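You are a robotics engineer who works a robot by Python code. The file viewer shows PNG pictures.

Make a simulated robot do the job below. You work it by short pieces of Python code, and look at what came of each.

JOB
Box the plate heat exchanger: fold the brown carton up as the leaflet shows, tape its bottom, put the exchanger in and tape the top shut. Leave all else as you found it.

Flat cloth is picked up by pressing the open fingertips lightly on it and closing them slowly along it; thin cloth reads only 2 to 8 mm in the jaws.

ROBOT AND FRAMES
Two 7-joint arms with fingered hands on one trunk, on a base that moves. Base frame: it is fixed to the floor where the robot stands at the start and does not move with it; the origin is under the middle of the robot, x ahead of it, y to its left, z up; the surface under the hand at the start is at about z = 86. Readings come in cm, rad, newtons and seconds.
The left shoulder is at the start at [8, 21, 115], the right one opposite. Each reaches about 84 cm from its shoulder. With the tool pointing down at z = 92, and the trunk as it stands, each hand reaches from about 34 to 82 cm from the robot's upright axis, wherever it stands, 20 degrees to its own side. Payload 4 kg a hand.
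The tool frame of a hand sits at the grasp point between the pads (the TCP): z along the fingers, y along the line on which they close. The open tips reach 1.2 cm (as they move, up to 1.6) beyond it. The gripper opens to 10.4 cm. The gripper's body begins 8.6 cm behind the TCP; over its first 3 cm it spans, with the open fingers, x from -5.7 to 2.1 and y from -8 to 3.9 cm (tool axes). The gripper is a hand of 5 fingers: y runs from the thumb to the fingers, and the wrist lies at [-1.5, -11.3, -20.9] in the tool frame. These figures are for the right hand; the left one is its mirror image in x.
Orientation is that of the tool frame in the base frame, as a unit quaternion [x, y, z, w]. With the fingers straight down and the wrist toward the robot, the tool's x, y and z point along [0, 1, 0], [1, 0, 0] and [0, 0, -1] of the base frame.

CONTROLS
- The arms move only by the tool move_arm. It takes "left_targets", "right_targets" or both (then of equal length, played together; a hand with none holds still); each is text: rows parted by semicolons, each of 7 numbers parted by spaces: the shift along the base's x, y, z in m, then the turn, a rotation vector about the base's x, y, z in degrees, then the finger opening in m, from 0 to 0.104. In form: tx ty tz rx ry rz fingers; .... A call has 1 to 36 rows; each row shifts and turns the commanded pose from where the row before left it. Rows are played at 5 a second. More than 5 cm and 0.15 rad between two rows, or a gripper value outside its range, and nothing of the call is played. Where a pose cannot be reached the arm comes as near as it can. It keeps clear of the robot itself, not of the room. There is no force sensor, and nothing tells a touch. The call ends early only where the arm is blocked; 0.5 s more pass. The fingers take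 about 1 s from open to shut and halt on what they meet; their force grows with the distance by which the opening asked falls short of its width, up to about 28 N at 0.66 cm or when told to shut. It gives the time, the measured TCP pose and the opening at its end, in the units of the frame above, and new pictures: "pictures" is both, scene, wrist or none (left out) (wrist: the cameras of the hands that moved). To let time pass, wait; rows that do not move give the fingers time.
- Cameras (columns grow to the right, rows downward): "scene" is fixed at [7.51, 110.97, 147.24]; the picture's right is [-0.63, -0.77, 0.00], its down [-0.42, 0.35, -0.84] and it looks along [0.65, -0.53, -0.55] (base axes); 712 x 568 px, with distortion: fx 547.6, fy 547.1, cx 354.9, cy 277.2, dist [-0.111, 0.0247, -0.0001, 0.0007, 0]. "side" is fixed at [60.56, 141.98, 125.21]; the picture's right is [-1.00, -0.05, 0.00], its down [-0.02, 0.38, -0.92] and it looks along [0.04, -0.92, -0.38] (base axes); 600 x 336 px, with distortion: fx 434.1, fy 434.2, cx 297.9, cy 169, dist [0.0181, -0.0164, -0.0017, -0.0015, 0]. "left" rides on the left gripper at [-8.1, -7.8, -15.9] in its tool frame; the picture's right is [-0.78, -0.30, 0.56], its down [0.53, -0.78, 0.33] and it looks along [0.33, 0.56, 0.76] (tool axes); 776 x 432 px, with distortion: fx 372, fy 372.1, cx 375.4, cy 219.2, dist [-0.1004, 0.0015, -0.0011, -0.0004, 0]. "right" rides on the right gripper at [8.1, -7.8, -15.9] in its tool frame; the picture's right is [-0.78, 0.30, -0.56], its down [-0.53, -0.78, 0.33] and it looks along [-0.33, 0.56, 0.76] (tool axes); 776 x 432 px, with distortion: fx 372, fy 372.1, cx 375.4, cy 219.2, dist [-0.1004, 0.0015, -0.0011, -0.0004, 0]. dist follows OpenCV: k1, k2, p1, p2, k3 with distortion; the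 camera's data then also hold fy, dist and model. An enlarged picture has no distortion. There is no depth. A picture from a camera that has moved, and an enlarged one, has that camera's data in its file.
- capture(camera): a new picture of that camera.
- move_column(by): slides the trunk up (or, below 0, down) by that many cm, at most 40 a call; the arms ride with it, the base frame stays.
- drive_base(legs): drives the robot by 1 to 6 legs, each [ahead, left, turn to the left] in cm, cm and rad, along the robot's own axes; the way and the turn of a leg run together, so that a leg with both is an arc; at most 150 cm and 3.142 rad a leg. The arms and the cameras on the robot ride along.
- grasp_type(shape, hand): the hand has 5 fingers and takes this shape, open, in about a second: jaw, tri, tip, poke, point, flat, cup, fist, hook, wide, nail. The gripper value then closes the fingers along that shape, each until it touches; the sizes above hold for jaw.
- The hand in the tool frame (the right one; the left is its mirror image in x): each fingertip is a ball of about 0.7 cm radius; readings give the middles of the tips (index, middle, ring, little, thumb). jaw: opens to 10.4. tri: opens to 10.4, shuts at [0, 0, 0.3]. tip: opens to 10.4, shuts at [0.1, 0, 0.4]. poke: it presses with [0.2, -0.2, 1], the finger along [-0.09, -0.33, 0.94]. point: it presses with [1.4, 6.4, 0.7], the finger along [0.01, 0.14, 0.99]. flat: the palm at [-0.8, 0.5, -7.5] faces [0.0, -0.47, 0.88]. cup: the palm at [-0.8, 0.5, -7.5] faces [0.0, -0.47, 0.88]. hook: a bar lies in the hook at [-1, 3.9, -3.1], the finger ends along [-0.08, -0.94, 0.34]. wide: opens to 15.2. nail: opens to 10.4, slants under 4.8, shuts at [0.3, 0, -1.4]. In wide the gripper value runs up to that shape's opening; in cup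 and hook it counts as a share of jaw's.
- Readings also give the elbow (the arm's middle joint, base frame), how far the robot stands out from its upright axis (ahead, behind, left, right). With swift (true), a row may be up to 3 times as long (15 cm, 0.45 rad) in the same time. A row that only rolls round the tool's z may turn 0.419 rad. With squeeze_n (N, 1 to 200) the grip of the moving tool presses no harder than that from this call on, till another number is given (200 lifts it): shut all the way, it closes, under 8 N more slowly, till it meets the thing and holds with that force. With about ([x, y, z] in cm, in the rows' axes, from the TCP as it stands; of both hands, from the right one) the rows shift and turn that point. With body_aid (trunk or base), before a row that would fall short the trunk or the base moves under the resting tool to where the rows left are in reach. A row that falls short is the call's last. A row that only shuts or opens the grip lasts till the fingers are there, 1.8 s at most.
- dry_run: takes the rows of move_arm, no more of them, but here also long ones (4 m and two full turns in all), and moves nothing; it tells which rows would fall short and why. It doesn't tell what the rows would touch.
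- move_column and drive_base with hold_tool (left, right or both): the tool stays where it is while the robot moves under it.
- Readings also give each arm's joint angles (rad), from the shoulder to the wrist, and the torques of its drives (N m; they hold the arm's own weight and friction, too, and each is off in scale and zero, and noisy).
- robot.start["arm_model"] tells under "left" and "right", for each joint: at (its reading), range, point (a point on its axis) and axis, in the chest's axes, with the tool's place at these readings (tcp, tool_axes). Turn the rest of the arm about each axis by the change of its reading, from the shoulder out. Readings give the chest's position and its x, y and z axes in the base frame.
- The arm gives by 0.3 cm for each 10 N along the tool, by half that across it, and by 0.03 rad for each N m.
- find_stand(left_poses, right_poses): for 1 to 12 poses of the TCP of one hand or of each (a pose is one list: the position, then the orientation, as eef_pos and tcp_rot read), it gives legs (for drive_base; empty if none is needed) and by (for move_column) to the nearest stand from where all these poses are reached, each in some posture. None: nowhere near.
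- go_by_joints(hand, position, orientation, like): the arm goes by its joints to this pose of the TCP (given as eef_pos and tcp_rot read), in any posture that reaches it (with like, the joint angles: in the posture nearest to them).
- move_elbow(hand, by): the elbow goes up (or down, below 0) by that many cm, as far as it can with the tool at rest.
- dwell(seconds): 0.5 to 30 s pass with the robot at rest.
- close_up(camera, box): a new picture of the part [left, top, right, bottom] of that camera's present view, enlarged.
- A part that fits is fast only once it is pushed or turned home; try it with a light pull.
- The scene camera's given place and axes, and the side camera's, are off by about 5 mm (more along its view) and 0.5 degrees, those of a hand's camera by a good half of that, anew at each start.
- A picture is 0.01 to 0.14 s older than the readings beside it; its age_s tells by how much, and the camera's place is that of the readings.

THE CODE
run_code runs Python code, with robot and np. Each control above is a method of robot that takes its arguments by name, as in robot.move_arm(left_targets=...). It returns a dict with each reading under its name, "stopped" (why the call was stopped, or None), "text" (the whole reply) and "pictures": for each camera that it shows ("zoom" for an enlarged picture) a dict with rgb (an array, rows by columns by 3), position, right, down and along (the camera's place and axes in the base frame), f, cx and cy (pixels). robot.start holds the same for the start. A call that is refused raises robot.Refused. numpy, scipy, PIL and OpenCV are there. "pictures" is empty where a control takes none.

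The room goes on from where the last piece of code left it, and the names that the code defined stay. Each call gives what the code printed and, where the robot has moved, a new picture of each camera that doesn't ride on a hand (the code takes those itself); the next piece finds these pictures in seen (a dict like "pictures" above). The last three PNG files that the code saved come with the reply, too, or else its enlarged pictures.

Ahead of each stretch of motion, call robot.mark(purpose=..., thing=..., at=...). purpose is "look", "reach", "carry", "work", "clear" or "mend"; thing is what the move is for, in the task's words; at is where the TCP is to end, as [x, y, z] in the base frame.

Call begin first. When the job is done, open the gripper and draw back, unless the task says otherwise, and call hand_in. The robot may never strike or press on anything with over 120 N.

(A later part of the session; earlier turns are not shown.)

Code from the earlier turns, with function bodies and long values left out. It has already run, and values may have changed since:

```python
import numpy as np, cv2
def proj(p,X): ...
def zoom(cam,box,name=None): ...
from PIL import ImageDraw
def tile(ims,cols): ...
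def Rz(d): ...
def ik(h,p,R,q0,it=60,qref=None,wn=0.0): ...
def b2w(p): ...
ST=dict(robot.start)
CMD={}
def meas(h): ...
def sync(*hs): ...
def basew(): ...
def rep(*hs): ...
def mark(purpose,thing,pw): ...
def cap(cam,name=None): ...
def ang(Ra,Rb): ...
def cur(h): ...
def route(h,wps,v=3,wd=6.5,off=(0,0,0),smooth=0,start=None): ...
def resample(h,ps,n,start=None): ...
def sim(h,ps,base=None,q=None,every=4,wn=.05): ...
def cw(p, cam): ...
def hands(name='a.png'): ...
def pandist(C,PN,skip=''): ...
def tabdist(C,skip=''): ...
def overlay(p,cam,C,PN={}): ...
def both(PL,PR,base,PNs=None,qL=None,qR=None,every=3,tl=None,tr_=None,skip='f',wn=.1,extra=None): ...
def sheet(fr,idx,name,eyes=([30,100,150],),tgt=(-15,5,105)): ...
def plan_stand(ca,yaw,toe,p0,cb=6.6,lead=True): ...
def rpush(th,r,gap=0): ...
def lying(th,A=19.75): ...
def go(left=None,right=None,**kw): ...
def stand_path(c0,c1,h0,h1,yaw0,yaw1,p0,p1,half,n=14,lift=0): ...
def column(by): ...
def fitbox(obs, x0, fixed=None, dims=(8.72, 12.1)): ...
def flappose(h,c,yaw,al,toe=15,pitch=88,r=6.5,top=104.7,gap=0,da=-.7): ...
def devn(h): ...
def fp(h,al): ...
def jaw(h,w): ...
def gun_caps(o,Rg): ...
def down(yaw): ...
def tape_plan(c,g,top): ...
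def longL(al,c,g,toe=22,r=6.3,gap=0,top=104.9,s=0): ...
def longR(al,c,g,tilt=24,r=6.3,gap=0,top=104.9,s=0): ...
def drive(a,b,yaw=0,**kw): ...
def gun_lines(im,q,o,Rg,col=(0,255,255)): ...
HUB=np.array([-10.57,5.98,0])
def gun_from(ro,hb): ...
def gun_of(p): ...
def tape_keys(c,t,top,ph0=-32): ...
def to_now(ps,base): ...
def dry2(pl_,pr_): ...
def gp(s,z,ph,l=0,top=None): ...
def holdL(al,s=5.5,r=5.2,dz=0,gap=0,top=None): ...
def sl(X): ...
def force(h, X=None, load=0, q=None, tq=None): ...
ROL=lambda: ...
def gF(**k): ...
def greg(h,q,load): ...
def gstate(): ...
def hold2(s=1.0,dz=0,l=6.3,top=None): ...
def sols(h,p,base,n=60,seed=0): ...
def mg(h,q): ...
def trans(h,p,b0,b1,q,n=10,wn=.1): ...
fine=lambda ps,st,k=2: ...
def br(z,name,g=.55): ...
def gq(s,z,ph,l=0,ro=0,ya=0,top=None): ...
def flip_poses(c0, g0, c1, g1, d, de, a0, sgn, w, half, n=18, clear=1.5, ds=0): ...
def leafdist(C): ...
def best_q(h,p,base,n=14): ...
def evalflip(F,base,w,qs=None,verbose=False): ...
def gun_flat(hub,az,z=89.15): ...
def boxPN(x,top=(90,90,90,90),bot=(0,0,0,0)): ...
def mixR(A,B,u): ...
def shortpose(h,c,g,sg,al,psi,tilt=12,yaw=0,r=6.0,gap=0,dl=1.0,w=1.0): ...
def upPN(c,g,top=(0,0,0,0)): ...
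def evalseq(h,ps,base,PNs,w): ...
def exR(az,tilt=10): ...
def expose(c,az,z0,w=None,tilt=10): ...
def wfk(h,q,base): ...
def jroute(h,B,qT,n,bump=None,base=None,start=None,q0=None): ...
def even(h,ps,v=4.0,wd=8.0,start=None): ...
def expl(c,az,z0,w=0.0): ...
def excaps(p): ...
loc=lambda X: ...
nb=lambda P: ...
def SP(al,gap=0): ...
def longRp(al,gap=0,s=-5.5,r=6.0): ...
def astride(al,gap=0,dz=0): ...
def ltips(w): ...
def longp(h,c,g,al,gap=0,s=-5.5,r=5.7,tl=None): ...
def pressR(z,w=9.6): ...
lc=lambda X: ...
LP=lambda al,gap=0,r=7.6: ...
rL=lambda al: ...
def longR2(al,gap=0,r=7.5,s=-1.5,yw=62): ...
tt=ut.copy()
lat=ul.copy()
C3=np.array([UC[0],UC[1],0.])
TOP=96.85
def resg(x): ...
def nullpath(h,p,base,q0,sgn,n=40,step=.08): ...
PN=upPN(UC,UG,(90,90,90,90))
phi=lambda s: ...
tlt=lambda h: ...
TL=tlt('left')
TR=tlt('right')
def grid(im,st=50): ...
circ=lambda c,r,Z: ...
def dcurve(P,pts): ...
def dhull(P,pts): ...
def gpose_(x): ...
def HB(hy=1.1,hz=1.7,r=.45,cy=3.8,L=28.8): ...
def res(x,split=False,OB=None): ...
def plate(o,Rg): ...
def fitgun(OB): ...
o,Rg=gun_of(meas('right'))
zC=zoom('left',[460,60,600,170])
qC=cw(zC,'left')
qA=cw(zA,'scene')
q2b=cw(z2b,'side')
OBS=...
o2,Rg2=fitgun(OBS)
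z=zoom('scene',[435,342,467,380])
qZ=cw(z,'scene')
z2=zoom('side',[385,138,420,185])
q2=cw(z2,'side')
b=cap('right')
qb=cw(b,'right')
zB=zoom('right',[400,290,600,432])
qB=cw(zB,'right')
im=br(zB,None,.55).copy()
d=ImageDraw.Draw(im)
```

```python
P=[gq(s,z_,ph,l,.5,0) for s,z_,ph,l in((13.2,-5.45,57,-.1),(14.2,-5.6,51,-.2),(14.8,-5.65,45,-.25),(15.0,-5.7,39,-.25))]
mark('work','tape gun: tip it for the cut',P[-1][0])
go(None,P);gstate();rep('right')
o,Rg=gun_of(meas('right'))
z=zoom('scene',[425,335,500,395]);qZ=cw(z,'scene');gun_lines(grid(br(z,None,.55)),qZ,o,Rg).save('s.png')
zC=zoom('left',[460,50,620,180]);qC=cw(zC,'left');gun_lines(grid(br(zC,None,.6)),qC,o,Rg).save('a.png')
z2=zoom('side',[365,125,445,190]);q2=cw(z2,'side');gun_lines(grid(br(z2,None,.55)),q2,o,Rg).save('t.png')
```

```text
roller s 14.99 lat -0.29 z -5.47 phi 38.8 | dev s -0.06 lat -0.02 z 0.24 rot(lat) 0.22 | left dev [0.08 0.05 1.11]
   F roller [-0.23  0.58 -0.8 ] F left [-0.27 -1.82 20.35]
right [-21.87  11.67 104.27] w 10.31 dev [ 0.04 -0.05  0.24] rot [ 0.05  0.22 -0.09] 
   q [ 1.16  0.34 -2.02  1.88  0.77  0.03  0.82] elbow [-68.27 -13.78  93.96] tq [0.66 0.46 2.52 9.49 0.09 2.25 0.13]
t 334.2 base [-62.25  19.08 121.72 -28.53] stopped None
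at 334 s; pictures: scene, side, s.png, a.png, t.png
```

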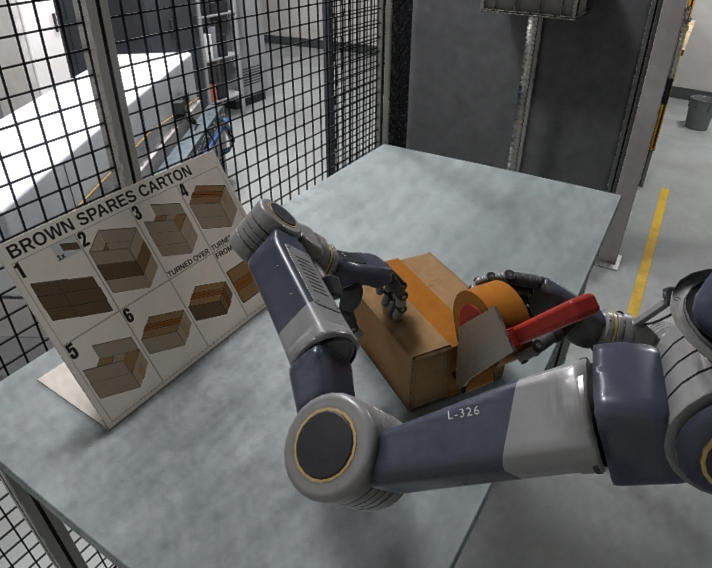

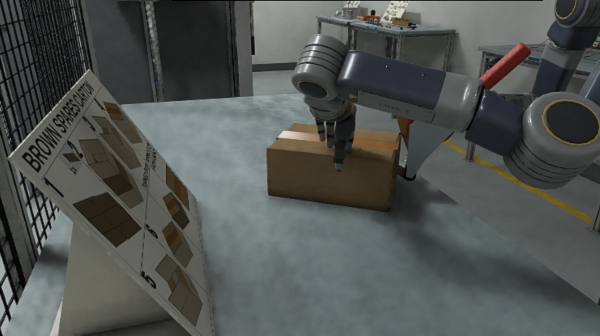

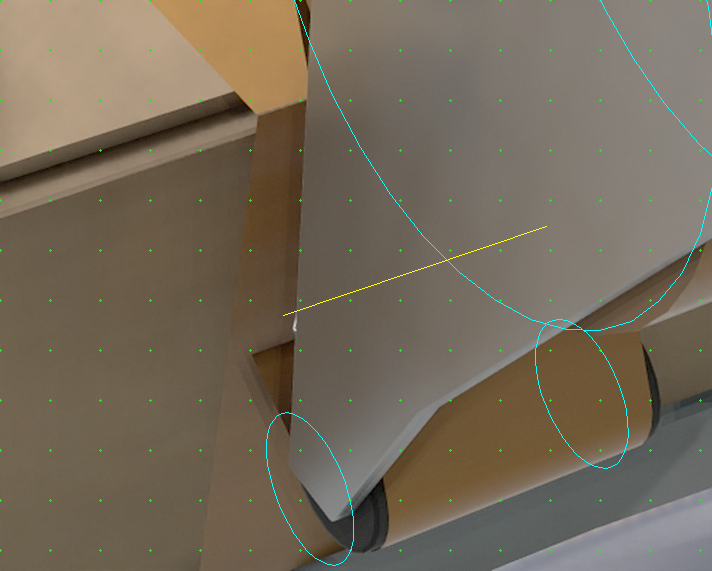

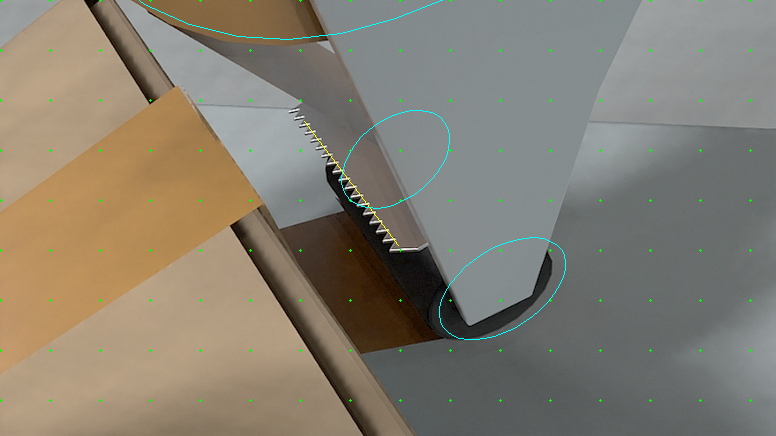

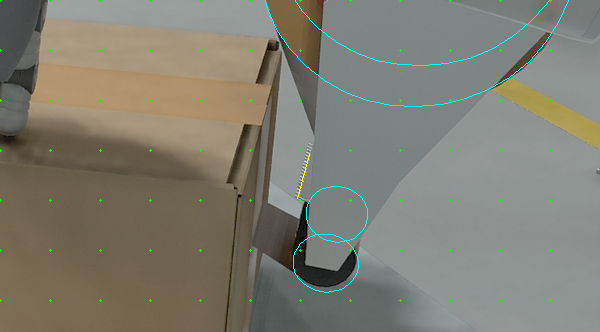

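```python
P=[gq(s,z_,ph,l,.5,0) for s,z_,ph,l in((14.3,-5.8,38,.15),(13.6,-5.9,37.5,.3),(13.15,-5.9,37,.3),(12.85,-5.9,36.5,.3))]
mark('work','tape gun: cut the tape with the blade',P[-1][0])
go(None,P);gstate();rep('right')
o,Rg=gun_of(meas('right'))
z=zoom('scene',[425,335,500,395]);qZ=cw(z,'scene');br(z,'s.png',.55)
zC=zoom('left',[460,50,620,180]);qC=cw(zC,'left');br(zC,'a.png',.6)
z2=zoom('side',[365,125,445,190]);q2=cw(z2,'side');br(z2,'t.png',.55)
```

```text
roller s 13.16 lat 0.43 z -5.64 phi 36.1 | dev s 0.21 lat 0.10 z 0.27 rot(lat) 0.44 | left dev [0.05 0.08 1.12]
   F roller [ 1.59  0.65 -0.24] F left [ 1.03 -3.88 19.82]
right [-19.43  10.99 104.2 ] w 10.27 dev [-0.13  0.2   0.27] rot [ 0.34  0.32 -0.03] 
   q [ 0.94  0.34 -1.77  1.81  0.8  -0.02  0.85] elbow [-65.77 -13.64  93.96] tq [ 1.05  2.57  4.03  8.72 -0.01  2.34 -0.05]
t 335.5 base [-62.28  19.07 121.72 -28.53] stopped None
at 335 s; pictures: scene, side, s.png, a.png, t.png
```

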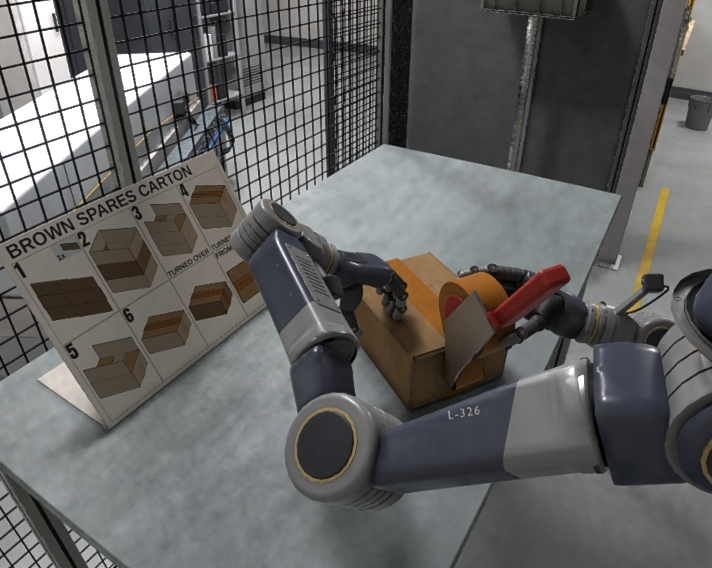

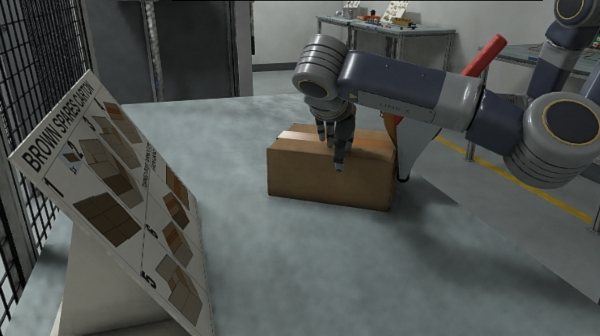

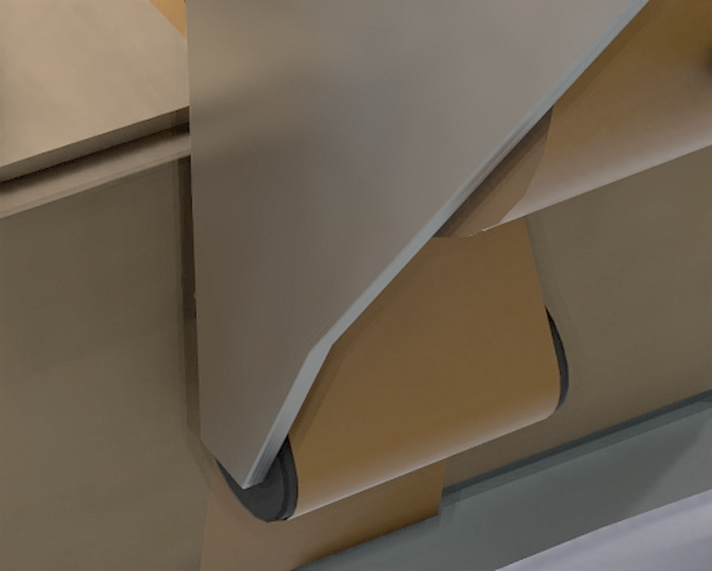

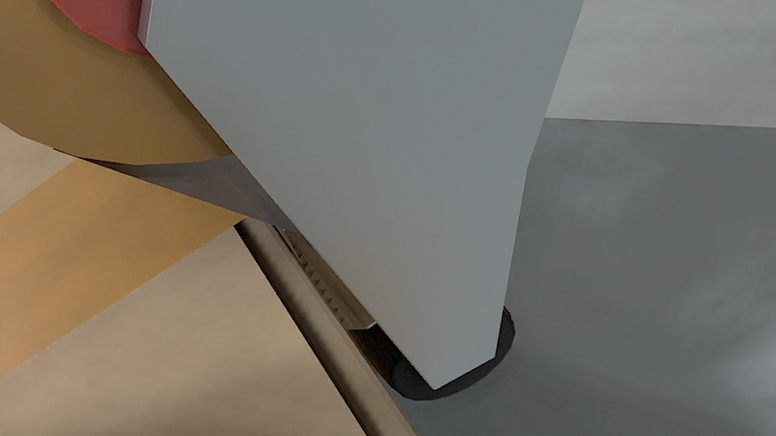

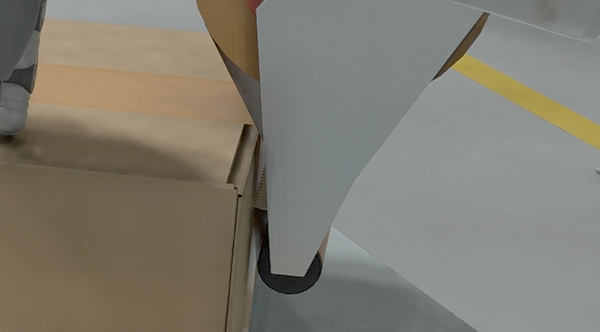

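```python
zC=zoom('left',[505,125,585,175]);br(zC,'a.png',.4)
z2=zoom('side',[382,155,422,185]);br(z2,'t.png',.45)
zB=zoom('right',[440,330,560,432]);br(zB,'s.png',.55)
```

```text
at 335 s; pictures: a.png, t.png, s.png
```

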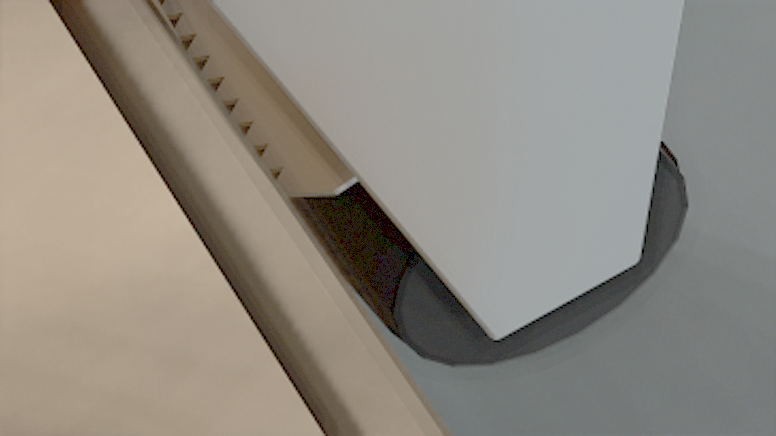

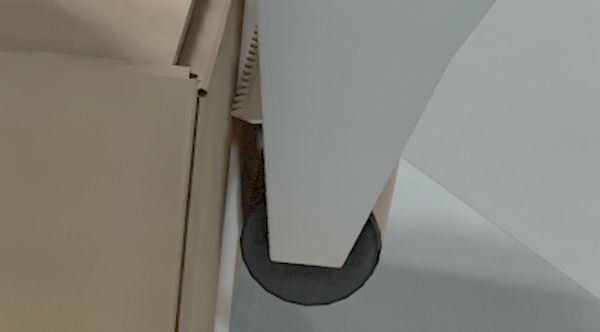

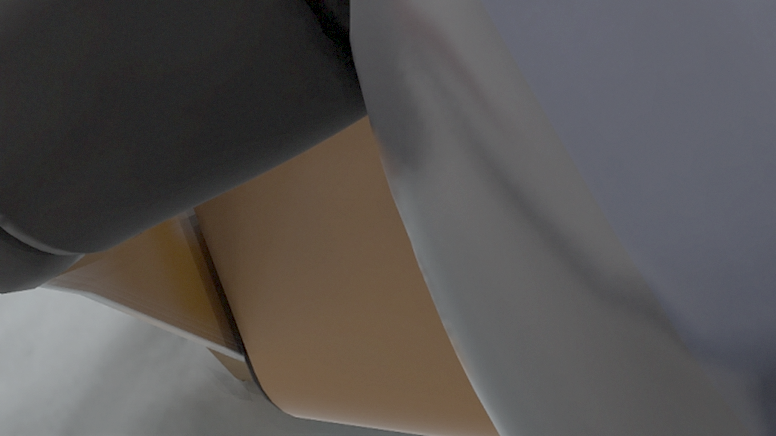

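```python
P=[gq(s,z_,ph,l,.5,0) for s,z_,ph,l in((14.2,-5.6,37,.2),(16.0,-4.6,38,0))]
mark('clear','tape gun: draw back from the carton',P[-1][0])
go(None,P);gstate();rep('right')
o,Rg=gun_of(meas('right'))
z=zoom('scene',[425,335,500,395]);qZ=cw(z,'scene');br(z,'s.png',.55)
zC=zoom('left',[460,30,640,180]);qC=cw(zC,'left');br(zC,'a.png',.6)
z2=zoom('side',[365,125,445,190]);q2=cw(z2,'side');br(z2,'t.png',.55)
```

```text
roller s 15.90 lat -0.16 z -4.27 phi 38.0 | dev s -0.11 lat -0.07 z 0.34 rot(lat) 0.04 | left dev [0.02 0.08 1.11]
   F roller [ 0.27 -0.95 -0.31] F left [ 0.19 -4.01 19.66]
right [-22.39  12.21 105.51] w 10.23 dev [ 0.06 -0.12  0.34] rot [-0.25  0.2  -0.41] 
   q [ 1.28  0.27 -2.09  1.93  0.72 -0.07  0.81] elbow [-68.88 -11.72  93.04] tq [-1.03 -0.22  2.23  9.32  0.28  2.23  0.18]
t 336.3 base [-62.29  19.08 121.72 -28.53] stopped None
at 336 s; pictures: scene, side, s.png, a.png, t.png
```

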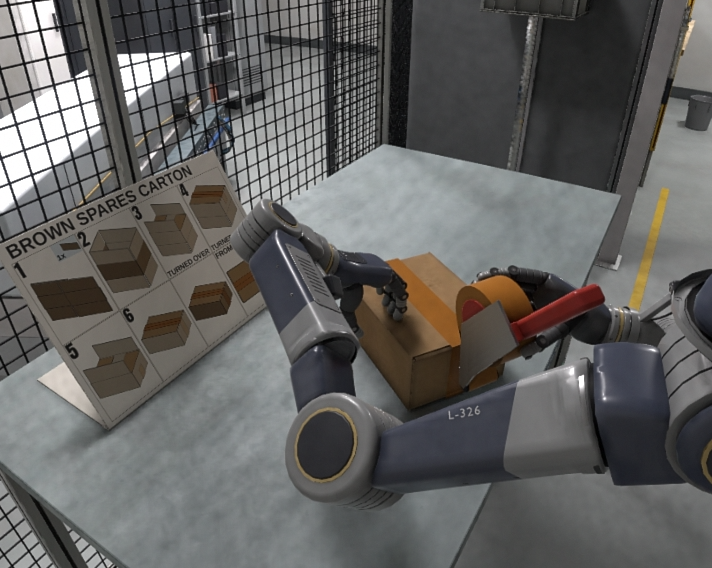

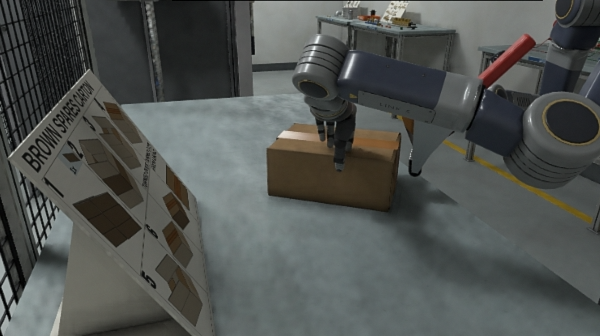

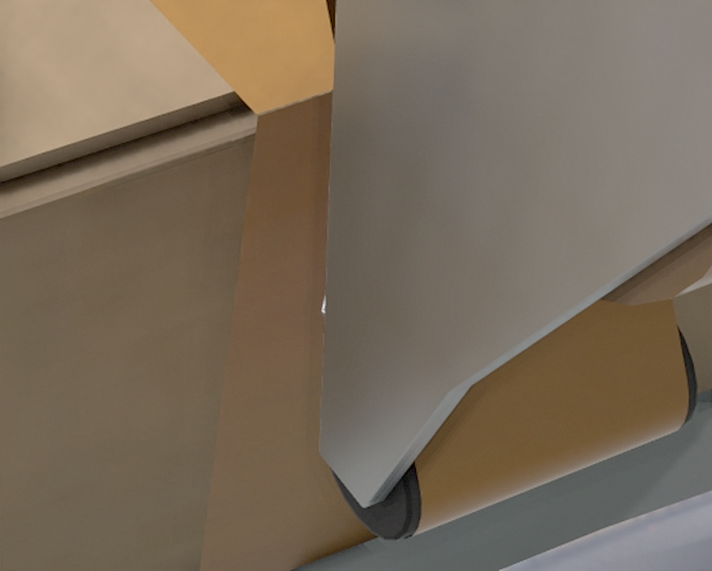

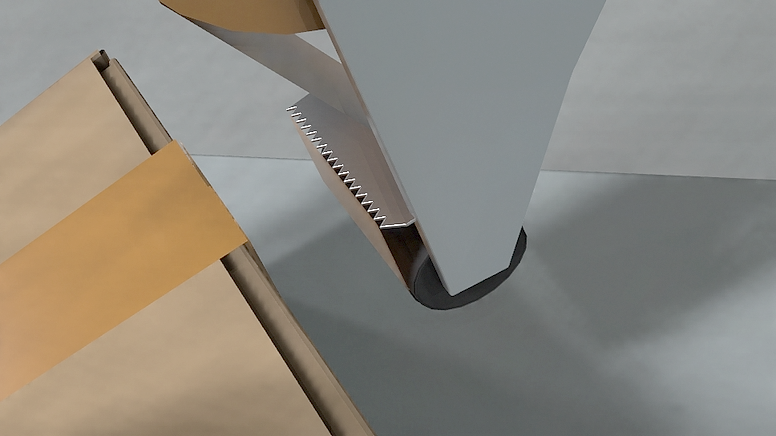

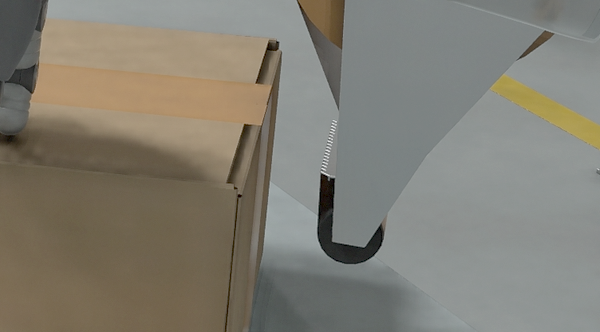

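```python
b0=basew();BH=np.array([-39,0,b0[2],0.]);print(b0)
HOME=gun_flat((36.8,-21.05),13.7);print(HOME[0],HOME[1].round(2))
for Bz in(116,121.7,126):
    S_=sols('right',HOME,np.r_[BH[:2],Bz,0],40);S_.sort(key=lambda s:-s[2]);print(Bz,len(S_))
    for s in S_[:4]: print('  ',s[0].round(2),s[1].round(0),round(s[2],2))
CAR=to_now([gun_flat((12,-28),8,103)],BH)[0];print(CAR[0],CMD['right'][0],ang(CAR[1],CMD['right'][1]))
S_=sols('right',CAR,b0,40);S_.sort(key=lambda s:-s[2])
for s in S_[:8]: print('  ',s[0].round(2),s[1].round(0),round(s[2],2))
print(b2w(robot.start['left_eef_pos']),robot.start['left_joint angles'],robot.start['robot x, y, heading'],b2w(robot.start['chest position']))
```

```text
[-62.29  19.08 121.72 -28.53]
[ 36.57 -19.96  90.06] [[ 0.1   0.99 -0.01]
 [ 0.99 -0.1  -0.03]
 [-0.03 -0.01 -1.  ]]
116 22
   [ 0.24  1.5  -1.63  0.52  1.27 -0.91  0.5 ] [ -3. -30. 114.] 0.49
   [ 0.19  1.34 -1.    0.52  0.71 -1.05  0.39] [ -3. -28. 108.] 0.49
   [ 0.19  1.33 -0.98  0.52  0.69 -1.05  0.39] [ -3. -28. 108.] 0.49
   [ 0.16  1.29 -0.77  0.52  0.51 -1.08  0.33] [ -3. -27. 106.] 0.49
121.7 22
   [ 0.2   1.37 -1.51  0.44  1.12 -0.84  0.47] [ -3. -29. 116.] 0.4
   [ 0.16  1.26 -1.01  0.44  0.69 -0.92  0.39] [ -4. -27. 112.] 0.4
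   [ 0.16  1.25 -0.96  0.44  0.65 -0.93  0.38] [ -4. -27. 111.] 0.4
   [ 0.14  1.23 -0.81  0.44  0.53 -0.95  0.34] [ -4. -26. 110.] 0.4
126 23
   [ 0.13  1.28 -1.39  0.31  1.04 -0.76  0.41] [ -3. -27. 117.] 0.28
   [ 0.11  1.23 -1.01  0.31  0.7  -0.81  0.36] [ -4. -26. 115.] 0.28
   [ 0.1   1.21 -0.92  0.31  0.62 -0.81  0.34] [ -4. -26. 114.] 0.28
   [ 0.1   1.21 -0.84  0.31  0.56 -0.82  0.33] [ -4. -25. 114.] 0.28
[-30.44 -28.85 103.91] [-22.45  12.33 105.17] 92.7545507125671
   [-0.77  1.44  1.35  1.86 -1.05 -1.38 -0.87] [-38.   7. 118.] 0.62
   [-0.79  1.58  1.46  1.86  2.01  1.26  2.21] [-38.   7. 122.] 0.58
   [ 1.07  1.66 -1.52  1.86  1.12 -1.28  1.06] [-68. -33. 124.] 0.5
   [-0.72  1.28  1.22  1.86 -0.94 -1.52 -0.78] [-38.   5. 113.] 0.49
   [-0.8   1.76  1.59  1.86 -1.24 -1.09 -1.01] [-38.   8. 127.] 0.41
   [-0.8   1.81  1.62  1.86  1.87  1.05  2.12] [-38.   7. 129.] 0.36
   [ 0.96  1.21 -1.15  1.86  0.79 -1.67  0.79] [-64. -31. 110.] 0.34
   [ 0.93  1.14 -1.08  1.86  0.73 -1.72  0.74] [-63. -30. 108.] 0.29
[-25.2   -9.88 105.09] [1.161, 1.073, -0.497, 1.897, 1.011, -2.014, 0.084] [0.06, -0.03, -0.002] [-75.72 -36.4  114.92]
at 336 s; pictures: none, as the robot has not moved
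```

```python
CAR=to_now([gun_flat((16,-27),10,101)],BH)[0]
Rb=Rz(b0[3]);qT,ep,er,_=ik('right',Rb.T@(CAR[0]-b0[:3]),Rb.T@CAR[1],[.95,1.35,-1.3,1.75,.95,-1.4,.8],it=40);print(qT,ep,er)
n=15
PR=jroute('right',CAR,qT,n,bump=(0,0,2))
Lc=cur('left');Lup=(Lc[0]+[0,0,4.5]+lat*.3,Lc[1],Lc[2])
Lrest=(np.r_[b0[:2],0]+Rb@[40,31,0]+[0,0,108],Rz(35)@Lc[1],Lc[2])
PL=resample('left',route('left',[Lup+(2.3,),(Lc[0]+[-2,3,9],Rz(5)@Lc[1],Lc[2]),Lrest],v=2.5,smooth=1),n)
ex=lambda P:(lambda i:gun_caps(*gun_of(P[i]))+plate(*gun_of(P[i])))
fr,oL,oR=both(PL,PR,b0,PN,every=2,tl=TL,tr_=TR,extra=ex(PR),skip='',wn=.03)
print('steps',max(np.linalg.norm(b[0]-a[0]) for a,b in zip([cur('right')]+PR,PR)),max(ang(b[1],a[1]) for a,b in zip([cur('right')]+PR,PR)))
print(oL[-1][0],oR[-1][0]);print(dry2(PL,PR))
# the drive, with both arms riding
for u in np.linspace(0,1,6):
    b=b0+(BH-b0)*u;D=Rz(b[3]-b0[3]);T=lambda X:b[:3]+D@(X-b0[:3])
    C=[(T(a_),T(b_),r,nm) for a_,b_,r,nm in fr[-1][0]]
    print(b.round(0),pandist(C,PN),leafdist(C),tabdist([c for c in C if c[3]!='b']))
```

```text
[ 0.93  1.36 -1.34  1.71  0.89 -1.44  0.86] 6.844719103270891e-08 1.2436914300238218e-07
0 L 0.36(j6) R 0.54(j3) LR (9.1, 'ff') body (18.3, 'ab') tab (2.6, 'c') boxL [('t1', (0.3, 'f'))] boxR [('w3', (2.0, 'r'))]
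2 L 0.34(j6) R 0.64(j3) LR (10.6, 'fr') body (21.6, 'ab') tab (-1.2, 'c') boxL [('t1', (3.3, 'f'))] boxR [('w3', (-2.4, 'r'))]
4 L 0.33(j6) R 0.68(j4) LR (15.7, 'fr') body (23.7, 'ab') tab (-1.2, 'c') boxL [('t1', (5.6, 'f'))] boxR [('w0', (-2.6, 'r'))]
6 L 0.35(j6) R 0.70(j4) LR (18.4, 'fg') body (24.7, 'ab') tab (-0.8, 'r') boxL [('w1', (7.5, 'f'))] boxR [('w0', (2.6, 'P'))]
8 L 0.38(j6) R 0.75(j4) LR (22.3, 'fg') body (25.6, 'ab') tab (-0.2, 'P') boxL [('w1', (8.5, 'f'))] boxR [('w0', (3.4, 'g'))]
10 L 0.41(j6) R 0.79(j4) LR (28.0, 'fg') body (26.0, 'ab') tab (3.4, 'P') boxL [('w1', (9.5, 'f'))] boxR [('w0', (7.6, 'g'))]
12 L 0.43(j6) R 0.72(j6) LR (31.6, 'uu') body (25.2, 'cb') tab (8.0, 'P') boxL [('w1', (10.8, 'f'))] boxR [('w0', (11.6, 'g'))]
14 L 0.40(j1) R 0.61(j6) LR (31.6, 'uu') body (22.5, 'cb') tab (11.8, 'P') boxL [('w1', (12.7, 'f'))] boxR [('w0', (14.4, 'g'))]
steps 4.262217091719256 8.006863884310723
[ 1.47  1.15 -0.99  1.8   1.8  -1.57 -0.63] [ 0.94  1.41 -1.38  1.71  0.92 -1.4   0.89]
every row is in reach
[-62.  19. 122. -29.] {'w1': (12.7, 'f'), 'w3': (12.7, 'f'), 't1': (12.8, 'f')} (36.8, 'f') (11.8, 'P')
[-58.  15. 122. -23.] {'w0': (10.5, 'g'), 't0': (10.5, 'g'), 't2': (11.0, 'g')} (33.5, 'f') (11.8, 'P')
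[-53.  11. 122. -17.] {'w0': (6.7, 'g'), 't0': (6.7, 'g'), 't2': (6.9, 'g')} (30.7, 'f') (11.8, 'P')
[-48.   8. 122. -11.] {'w0': (3.7, 'g'), 'w2': (3.7, 'g'), 't0': (3.8, 'g')} (28.3, 'f') (11.8, 'P')
[-44.   4. 122.  -6.] {'w2': (5.5, 'g'), 't2': (5.5, 'g'), 'w0': (5.6, 'g')} (25.2, 'g') (11.8, 'P')
[-39.   0. 122.   0.] {'w2': (9.4, 'g'), 't2': (9.4, 'g'), 't0': (9.6, 'g')} (20.4, 'g') (11.8, 'P')
at 336 s; pictures: scene, side
```

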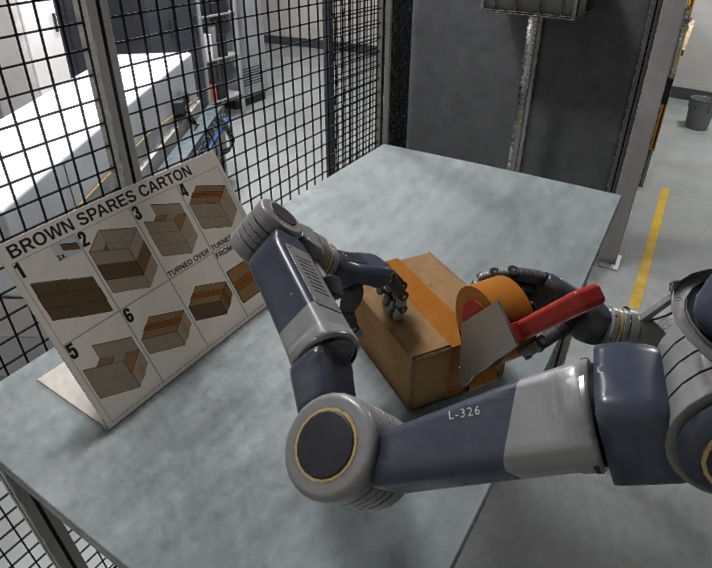

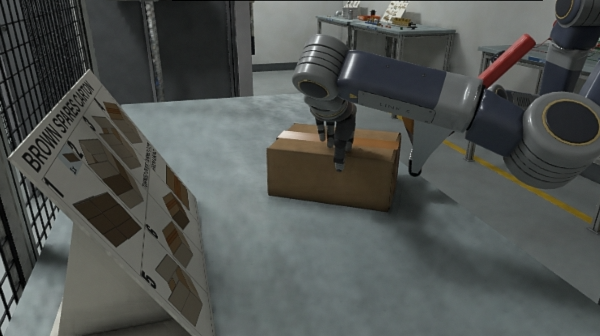

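```python
CAR=to_now([gun_flat((16,-27),10,104)],BH)[0];A=cur('right')
W1=(A[0]+[-.5,-3,6.5],mixR(A[1],CAR[1],.12),A[2]);W2=(A[0]*.55+CAR[0]*.45+[0,0,7.5],mixR(A[1],CAR[1],.55),A[2])
PR=even('right',route('right',[W1,W2,CAR],v=1.5,wd=3,smooth=6),v=3.8,wd=7)
n=len(PR);print(n)
PL=resample('left',route('left',[Lup+(2.3,),(Lc[0]+[-2,3,9],Rz(5)@Lc[1],Lc[2]),Lrest],v=2.5,smooth=1),n)
fr,oL,oR=both(PL,PR,b0,PN,every=2,tl=TL,tr_=TR,extra=ex(PR),skip='',wn=.03)
for x in oR[::2]: print(x[0].round(2),x[3][3].round(0))
print(dry2(PL,PR))
```

```text
14
0 L 0.36(j6) R 0.49(j1) LR (10.8, 'fr') body (14.6, 'ab') tab (8.1, 'c') boxL [('t1', (0.4, 'f'))] boxR [('w3', (2.4, 'c'))]
2 L 0.34(j6) R 0.22(j1) LR (12.7, 'fr') body (2.2, 'ab') tab (11.5, 'c') boxL [('t1', (3.6, 'f'))] boxR [('w0', (2.1, 'c'))]
4 L 0.33(j6) R 0.00(j1) LR (15.4, 'fr') body (5.3, 'ab') tab (12.6, 'c') boxL [('t1', (6.0, 'f'))] boxR [('w0', (7.1, 'P'))]
6 L 0.35(j6) R 0.00(j1) ERR3.3 LR (10.0, 'uu') body (7.0, 'ab') tab (14.3, 'P') boxL [('w1', (7.8, 'f'))] boxR [('w0', (12.8, 'P'))]
8 L 0.39(j6) R 0.00(j1) ERR7.2 LR (10.0, 'uu') body (7.0, 'ab') tab (15.3, 'P') boxL [('w1', (8.8, 'f'))] boxR [('w0', (15.1, 'P'))]
10 L 0.42(j6) R 0.00(j1) ERR10.4 LR (9.9, 'uu') body (7.0, 'ab') tab (16.3, 'P') boxL [('w1', (10.0, 'f'))] boxR [('w0', (15.0, 'g'))]
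12 L 0.43(j6) R 0.00(j1) ERR13.2 LR (9.8, 'uu') body (7.0, 'ab') tab (15.8, 'P') boxL [('w1', (11.6, 'f'))] boxR [('w0', (14.3, 'g'))]
13 L 0.40(j1) R 0.00(j1) ERR14.7 LR (9.7, 'uu') body (7.0, 'ab') tab (14.8, 'P') boxL [('w1', (12.7, 'f'))] boxR [('w0', (15.5, 'g'))]
[ 1.38  0.13 -2.01  2.06  0.65 -0.42  0.77] [-69.  -7.  92.]
[ 1.65 -0.43 -1.88  2.23  0.48 -1.23  0.44] [-61.   8.  94.]
[ 1.87 -0.92 -1.88  2.24  0.07 -1.71  0.05] [-50.  15. 103.]
[ 1.87 -1.15 -1.91  2.24 -0.36 -1.71 -0.21] [-48.  17. 109.]
[ 1.87 -1.15 -1.92  2.22 -0.59 -1.6  -0.32] [-48.  17. 109.]
[ 1.87 -1.15 -1.87  2.18 -0.76 -1.43 -0.44] [-48.  17. 109.]
[ 1.87 -1.15 -1.78  2.11 -0.91 -1.21 -0.52] [-48.  17. 109.]
every row is in reach
at 336 s; pictures: scene, side
```

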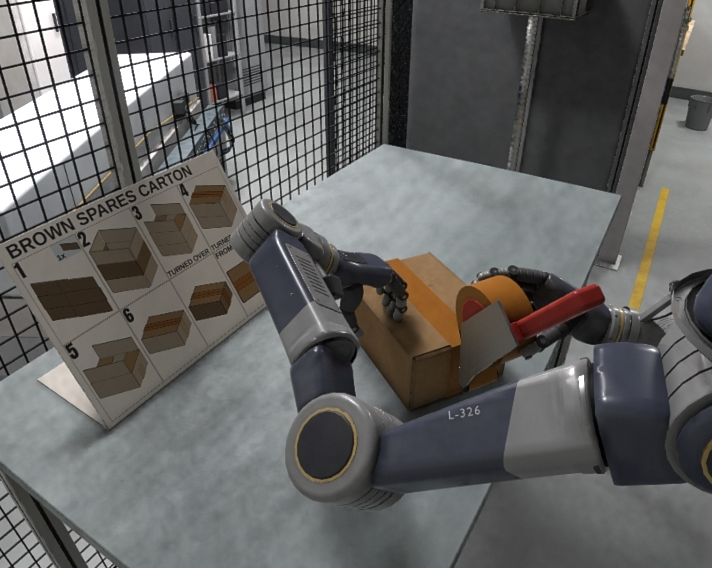

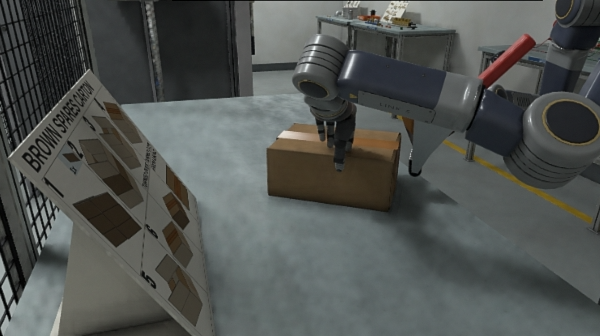

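```python
rng=np.random.default_rng(1);best=[]
qR=np.array(ST['right_joint angles'])
def mk(x):
    W1=(A[0]+x[:3],mixR(A[1],CAR[1],x[3]),A[2]);W2=(A[0]*.5+CAR[0]*.5+x[4:7],mixR(A[1],CAR[1],x[7]),A[2])
    return even('right',route('right',[W1,W2,CAR],v=2,wd=4,smooth=4),v=3.8,wd=7)
import time;t0=time.time()
for it in range(150):
    x=rng.uniform([-1,-6,6,0,-2,-6,3,.3],[6,2,13,.2,12,6,11,.65]);P=mk(x)
    cl=min(min(list(pandist(gun_caps(*gun_of(p))+plate(*gun_of(p)),PN).values())[0][0],9) for p in P)
    if cl<1.9: continue
    o_=sim('right',P,b0,qR,0,.03);j2=min(q[0][1] for q in o_);m_=min(mg('right',q[0])[0] for q in o_)
    L=sum(np.linalg.norm(b[0]-a[0]) for a,b in zip([A]+P,P))
    best.append((min(j2,.3)+min(m_,.4)-L*.01,j2,m_,cl,L,x,o_[-1][0]))
    if time.time()-t0>40: break
best.sort(key=lambda b:-b[0])
for b in best[:5]: print(np.round(b[:5],2),b[5].round(1),b[6].round(2))
```

```text
[ 0.06  0.19  0.42  1.9  52.69] [ 0.5 -4.9 12.9  0.   3.1 -5.3  8.1  0.3] [ 0.91  1.41 -1.27  1.7   0.94 -1.5   0.84]
[ 0.01  0.16  0.46  1.9  54.42] [ 1.8 -3.2 12.8  0.   6.6 -5.5  3.7  0.4] [ 0.9   1.36 -1.22  1.7   0.9  -1.53  0.81]
[-0.    0.16  0.33  2.1  49.54] [-0.7 -5.1  9.6  0.1  2.   2.9  9.8  0.6] [ 0.9   1.36 -1.22  1.7   0.89 -1.54  0.8 ]
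[-0.05  0.13  0.43  2.4  58.02] [ 0.9 -0.7 12.5  0.   9.5 -3.2  9.4  0.5] [ 0.88  1.32 -1.18  1.7   0.86 -1.57  0.78]
[-0.08  0.14  0.34  2.   56.02] [ 3.8  1.4 11.5  0.  -1.5  0.2  7.6  0.5] [ 0.84  1.24 -1.09  1.7   0.78 -1.64  0.72]
at 336 s; pictures: none, as the robot has not moved
```

```python
x=best[0][5].copy();x[0]=.2;PR=mk(x);n=len(PR)
PL=resample('left',route('left',[Lup+(2.3,),(Lc[0]+[-2,3,9],Rz(5)@Lc[1],Lc[2]),Lrest],v=2.5,smooth=1),n)
fr,oL,oR=both(PL,PR,b0,PN,every=2,tl=TL,tr_=TR,extra=ex(PR),skip='',wn=.03);print(n,[round(o_[0][1],2) for o_ in oR]);print(dry2(PL,PR))
mark('carry','tape gun, back to its place',CAR[0])
go(PL[:8],PR[:8]);rep()
```

```text
0 L 0.36(j6) R 0.57(j4) LR (10.7, 'fr') body (16.8, 'gb') tab (8.5, 'c') boxL [('t1', (0.0, 'f'))] boxR [('w3', (2.0, 'c'))]
2 L 0.34(j6) R 0.44(j4) LR (10.6, 'fP') body (17.1, 'cb') tab (12.0, 'f') boxL [('t1', (2.6, 'f'))] boxR [('w3', (5.1, 'c'))]
4 L 0.34(j6) R 0.43(j4) LR (14.0, 'fP') body (18.8, 'ab') tab (14.1, 'f') boxL [('t1', (4.7, 'f'))] boxR [('w0', (5.8, 'c'))]
6 L 0.34(j6) R 0.52(j4) LR (19.3, 'fP') body (21.5, 'ab') tab (14.6, 'c') boxL [('w1', (6.5, 'f'))] boxR [('w0', (9.3, 'P'))]
8 L 0.36(j6) R 0.65(j4) LR (23.9, 'fP') body (24.1, 'ab') tab (13.3, 'c') boxL [('w1', (7.8, 'f'))] boxR [('w0', (16.0, 'P'))]
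10 L 0.39(j6) R 0.69(j4) LR (24.8, 'fg') body (24.7, 'ab') tab (12.7, 'P') boxL [('w1', (8.6, 'f'))] boxR [('w0', (18.6, 'P'))]
12 L 0.42(j6) R 0.72(j4) LR (25.9, 'fg') body (25.0, 'ab') tab (13.4, 'P') boxL [('w1', (9.4, 'f'))] boxR [('w0', (19.3, 'P'))]
14 L 0.44(j6) R 0.64(j6) LR (29.1, 'fg') body (25.4, 'ab') tab (15.1, 'P') boxL [('w1', (10.5, 'f'))] boxR [('w0', (16.9, 'g'))]
16 L 0.44(j1) R 0.55(j6) LR (31.6, 'uu') body (23.6, 'cb') tab (15.5, 'P') boxL [('w1', (11.9, 'f'))] boxR [('w0', (15.4, 'g'))]
17 L 0.39(j1) R 0.51(j6) LR (31.6, 'uu') body (22.5, 'cb') tab (14.8, 'P') boxL [('w1', (12.7, 'f'))] boxR [('w0', (15.5, 'g'))]
18 [np.float64(0.25), np.float64(0.19), np.float64(0.26), np.float64(0.39), np.float64(0.49), np.float64(0.59), np.float64(0.68), np.float64(0.76), np.float64(0.85), np.float64(0.93), np.float64(1.0), np.float64(1.07), np.float64(1.14), np.float64(1.2), np.float64(1.26), np.float64(1.32), np.float64(1.37), np.float64(1.41)]
every row is in reach
left [ -5.94  16.29 104.4 ] w 5.05 dev [-0.15  0.07 -0.08] rot [-0.14  0.15  0.1 ] 
   q [ 0.91  1.21 -0.95  1.25  1.79 -1.7  -1.1 ] elbow [-20.49  46.14 109.98] tq [-0.08 10.89  4.17  3.14  1.15  0.65 -0.01]
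right [-21.72 -10.   113.96] w 10.33 dev [-0.19 -0.1  -0.14] rot [ 0.17 -0.09 -0.18] 
   q [ 1.03  0.82 -1.12  2.01  1.23 -0.84  0.88] elbow [-66.55 -25.06 100.59] tq [-0.23  8.74  5.13  4.31  0.6   2.29  0.14]
t 339.1 base [-62.16  19.07 121.76 -28.53] stopped None
at 339 s; pictures: scene, side
```

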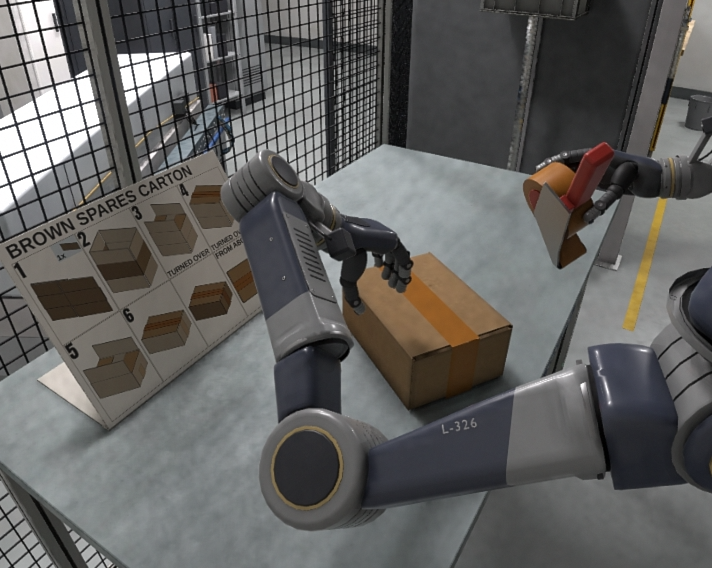

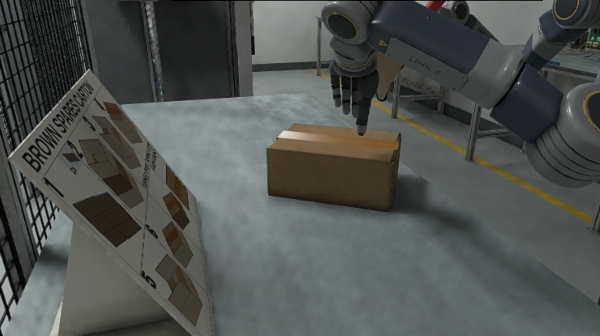

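```python
br(zoom('scene',[335,240,535,415]),'s.png',.7);br(zoom('side',[255,110,415,220]),'t.png',.7);hands('a.png')
```

```text
at 339 s; pictures: s.png, t.png, a.png
```

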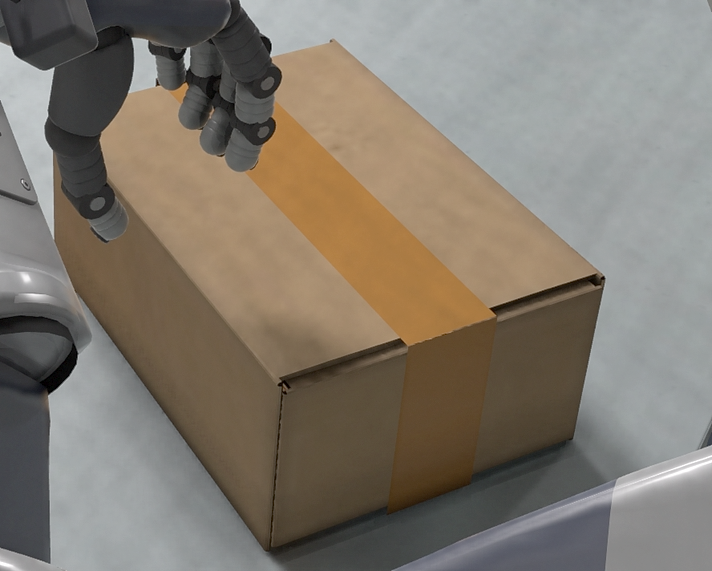

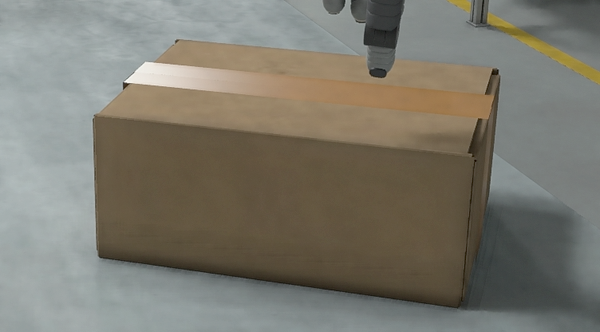

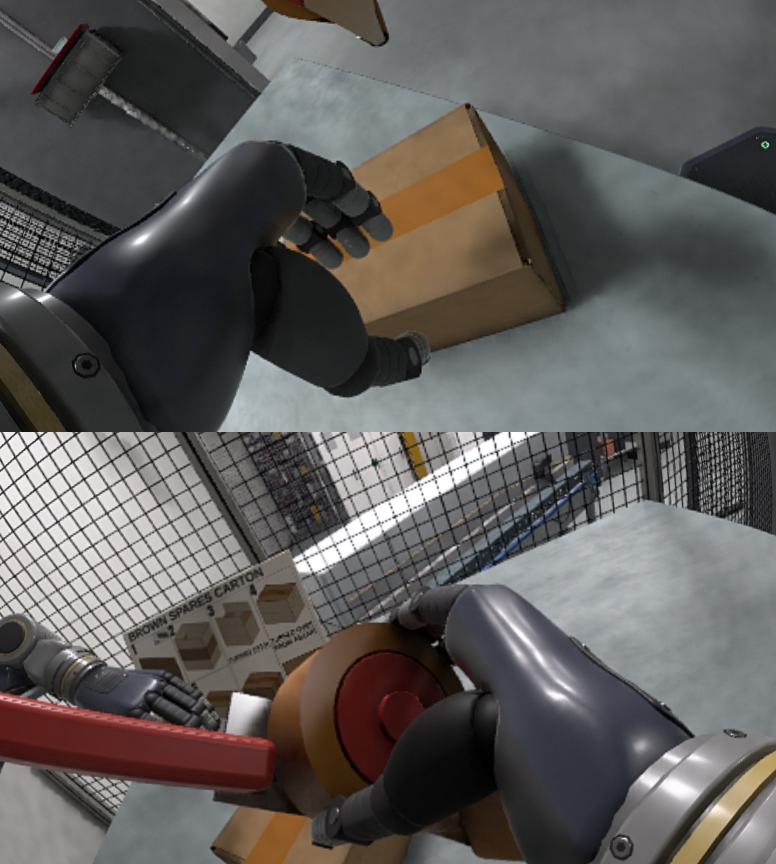

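```python
go(PL[8:],PR[8:]);rep()
br(zoom('scene',[0,140,300,430]),'s.png',.8);br(zoom('side',[0,60,220,336]),'t.png',.7)
```

```text
left [-12.5   27.47 108.1 ] w 5.05 dev [-0.16  0.26  0.1 ] rot [-0.07 -0.08  0.2 ] 
   q [ 1.42  1.07 -0.86  1.82  1.73 -1.68 -0.6 ] elbow [-31.1   55.04 105.85] tq [-0.17  8.94  3.69  1.69  0.78  1.16  0.  ]
right [-26.63 -30.04 105.13] w 10.37 dev [-0.15 -0.18  0.22] rot [ 0.05 -0.27 -0.36] 
   q [ 0.95  1.48 -1.32  1.73  1.   -1.45  0.88] elbow [-63.85 -32.82 118.37] tq [-0.44 12.8   6.64  1.01 -0.89  0.86  0.06]
t 342.3 base [-62.18  18.9  121.61 -28.53] stopped None
at 342 s; pictures: scene, side, s.png, t.png
```

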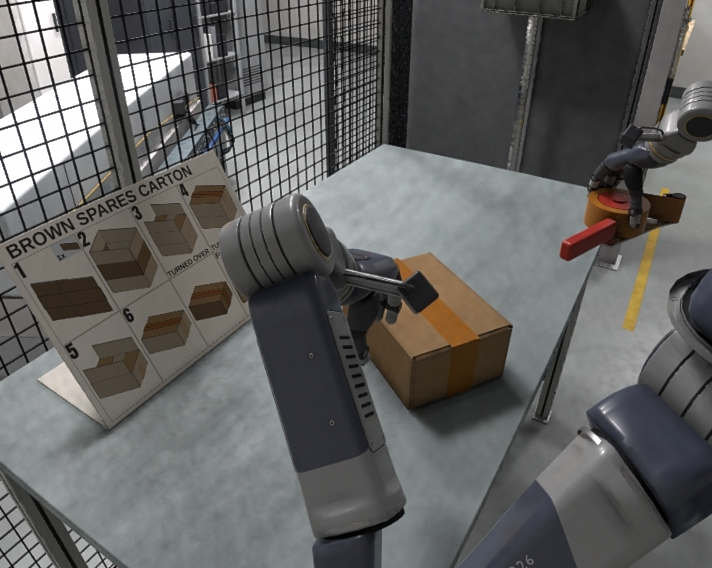

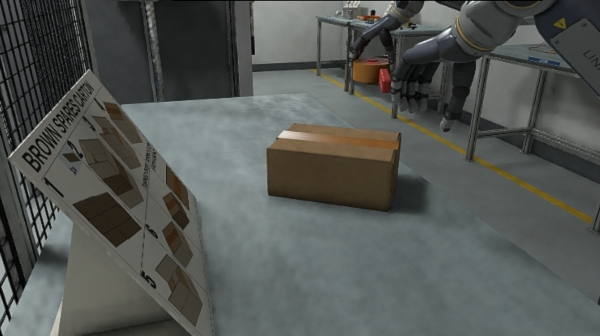

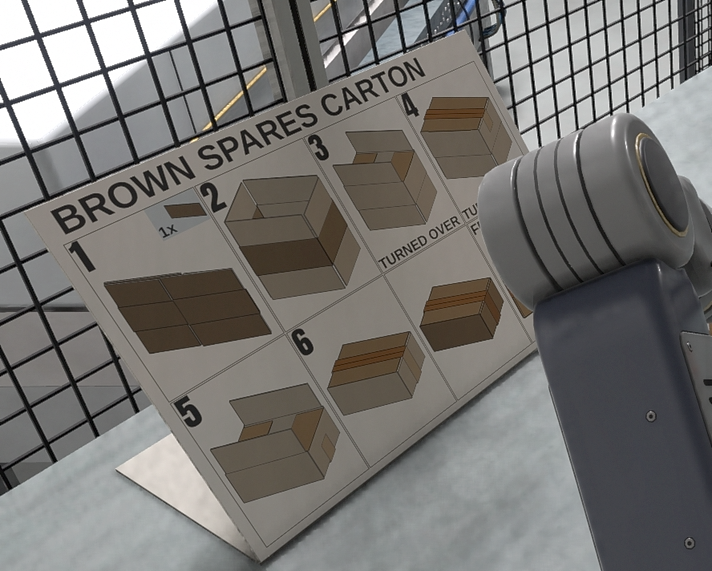

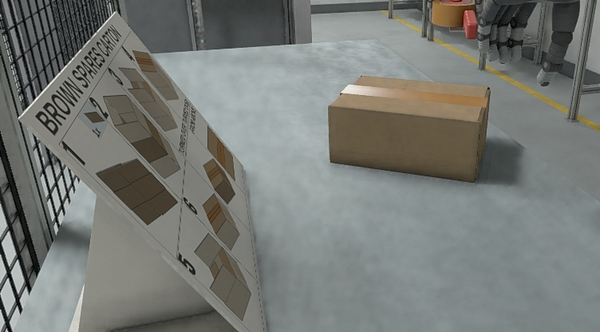

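```python
BH=np.array([-40,.5,121.7,0.])
mark('carry','tape gun, back to its place',gun_flat((15,-26.5),10,104)[0])
drive(*BH[:2],BH[3]);rep();sync()
o,Rg=gun_of(meas('right'));print(o,Rg.round(3),o+Rg@HUB)
zB=zoom('right',[200,150,520,420]);qB=cw(zB,'right');gun_lines(grid(br(zB,None,.6)),qB,o,Rg).save('t.png')
for cam,nm in(('scene','s.png'),('side','a.png')):
    q=cw(cap(cam),cam);u,v=proj(q,o+Rg@[-14,4,0])[0];w=70
    zz=zoom(cam,[int(max(0,u-w)),int(max(0,v-w*.7)),int(u+w),int(v+w*.7)]);gun_lines(grid(br(zz,None,.6)),cw(zz,cam),o,Rg).save(nm)
    if cam=='scene': zA=zz
    else: z2b=zz
```

```text
left [  0.23  31.25 108.09] w 5.05 dev [-0.27  0.34  0.09] rot [-0.09 -0.12  0.21] 
   q [ 1.42  1.06 -0.87  1.82  1.72 -1.68 -0.61] elbow [-29.2   46.5  106.24] tq [0.36 9.1  3.76 1.79 0.87 1.03 0.04]
right [ 14.98 -26.12 105.08] w 10.38 dev [-0.18 -0.09  0.17] rot [-0.01 -0.18 -0.36] 
   q [ 0.96  1.48 -1.33  1.73  1.   -1.44  0.89] elbow [-16.45 -46.29 118.56] tq [ 0.45 13.56  6.92  1.72 -0.88  0.74  0.12]
t 345.1 base [-39.39   0.26 121.94  -0.17] stopped None
[ 10.97 -38.64 104.16] [[ 0.16  0.99 -0.  ]
 [-0.99  0.16  0.  ]
 [ 0.    0.    1.  ]] [ 15.13 -27.23 104.17]
at 345 s; pictures: scene, side, t.png, s.png, a.png
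```

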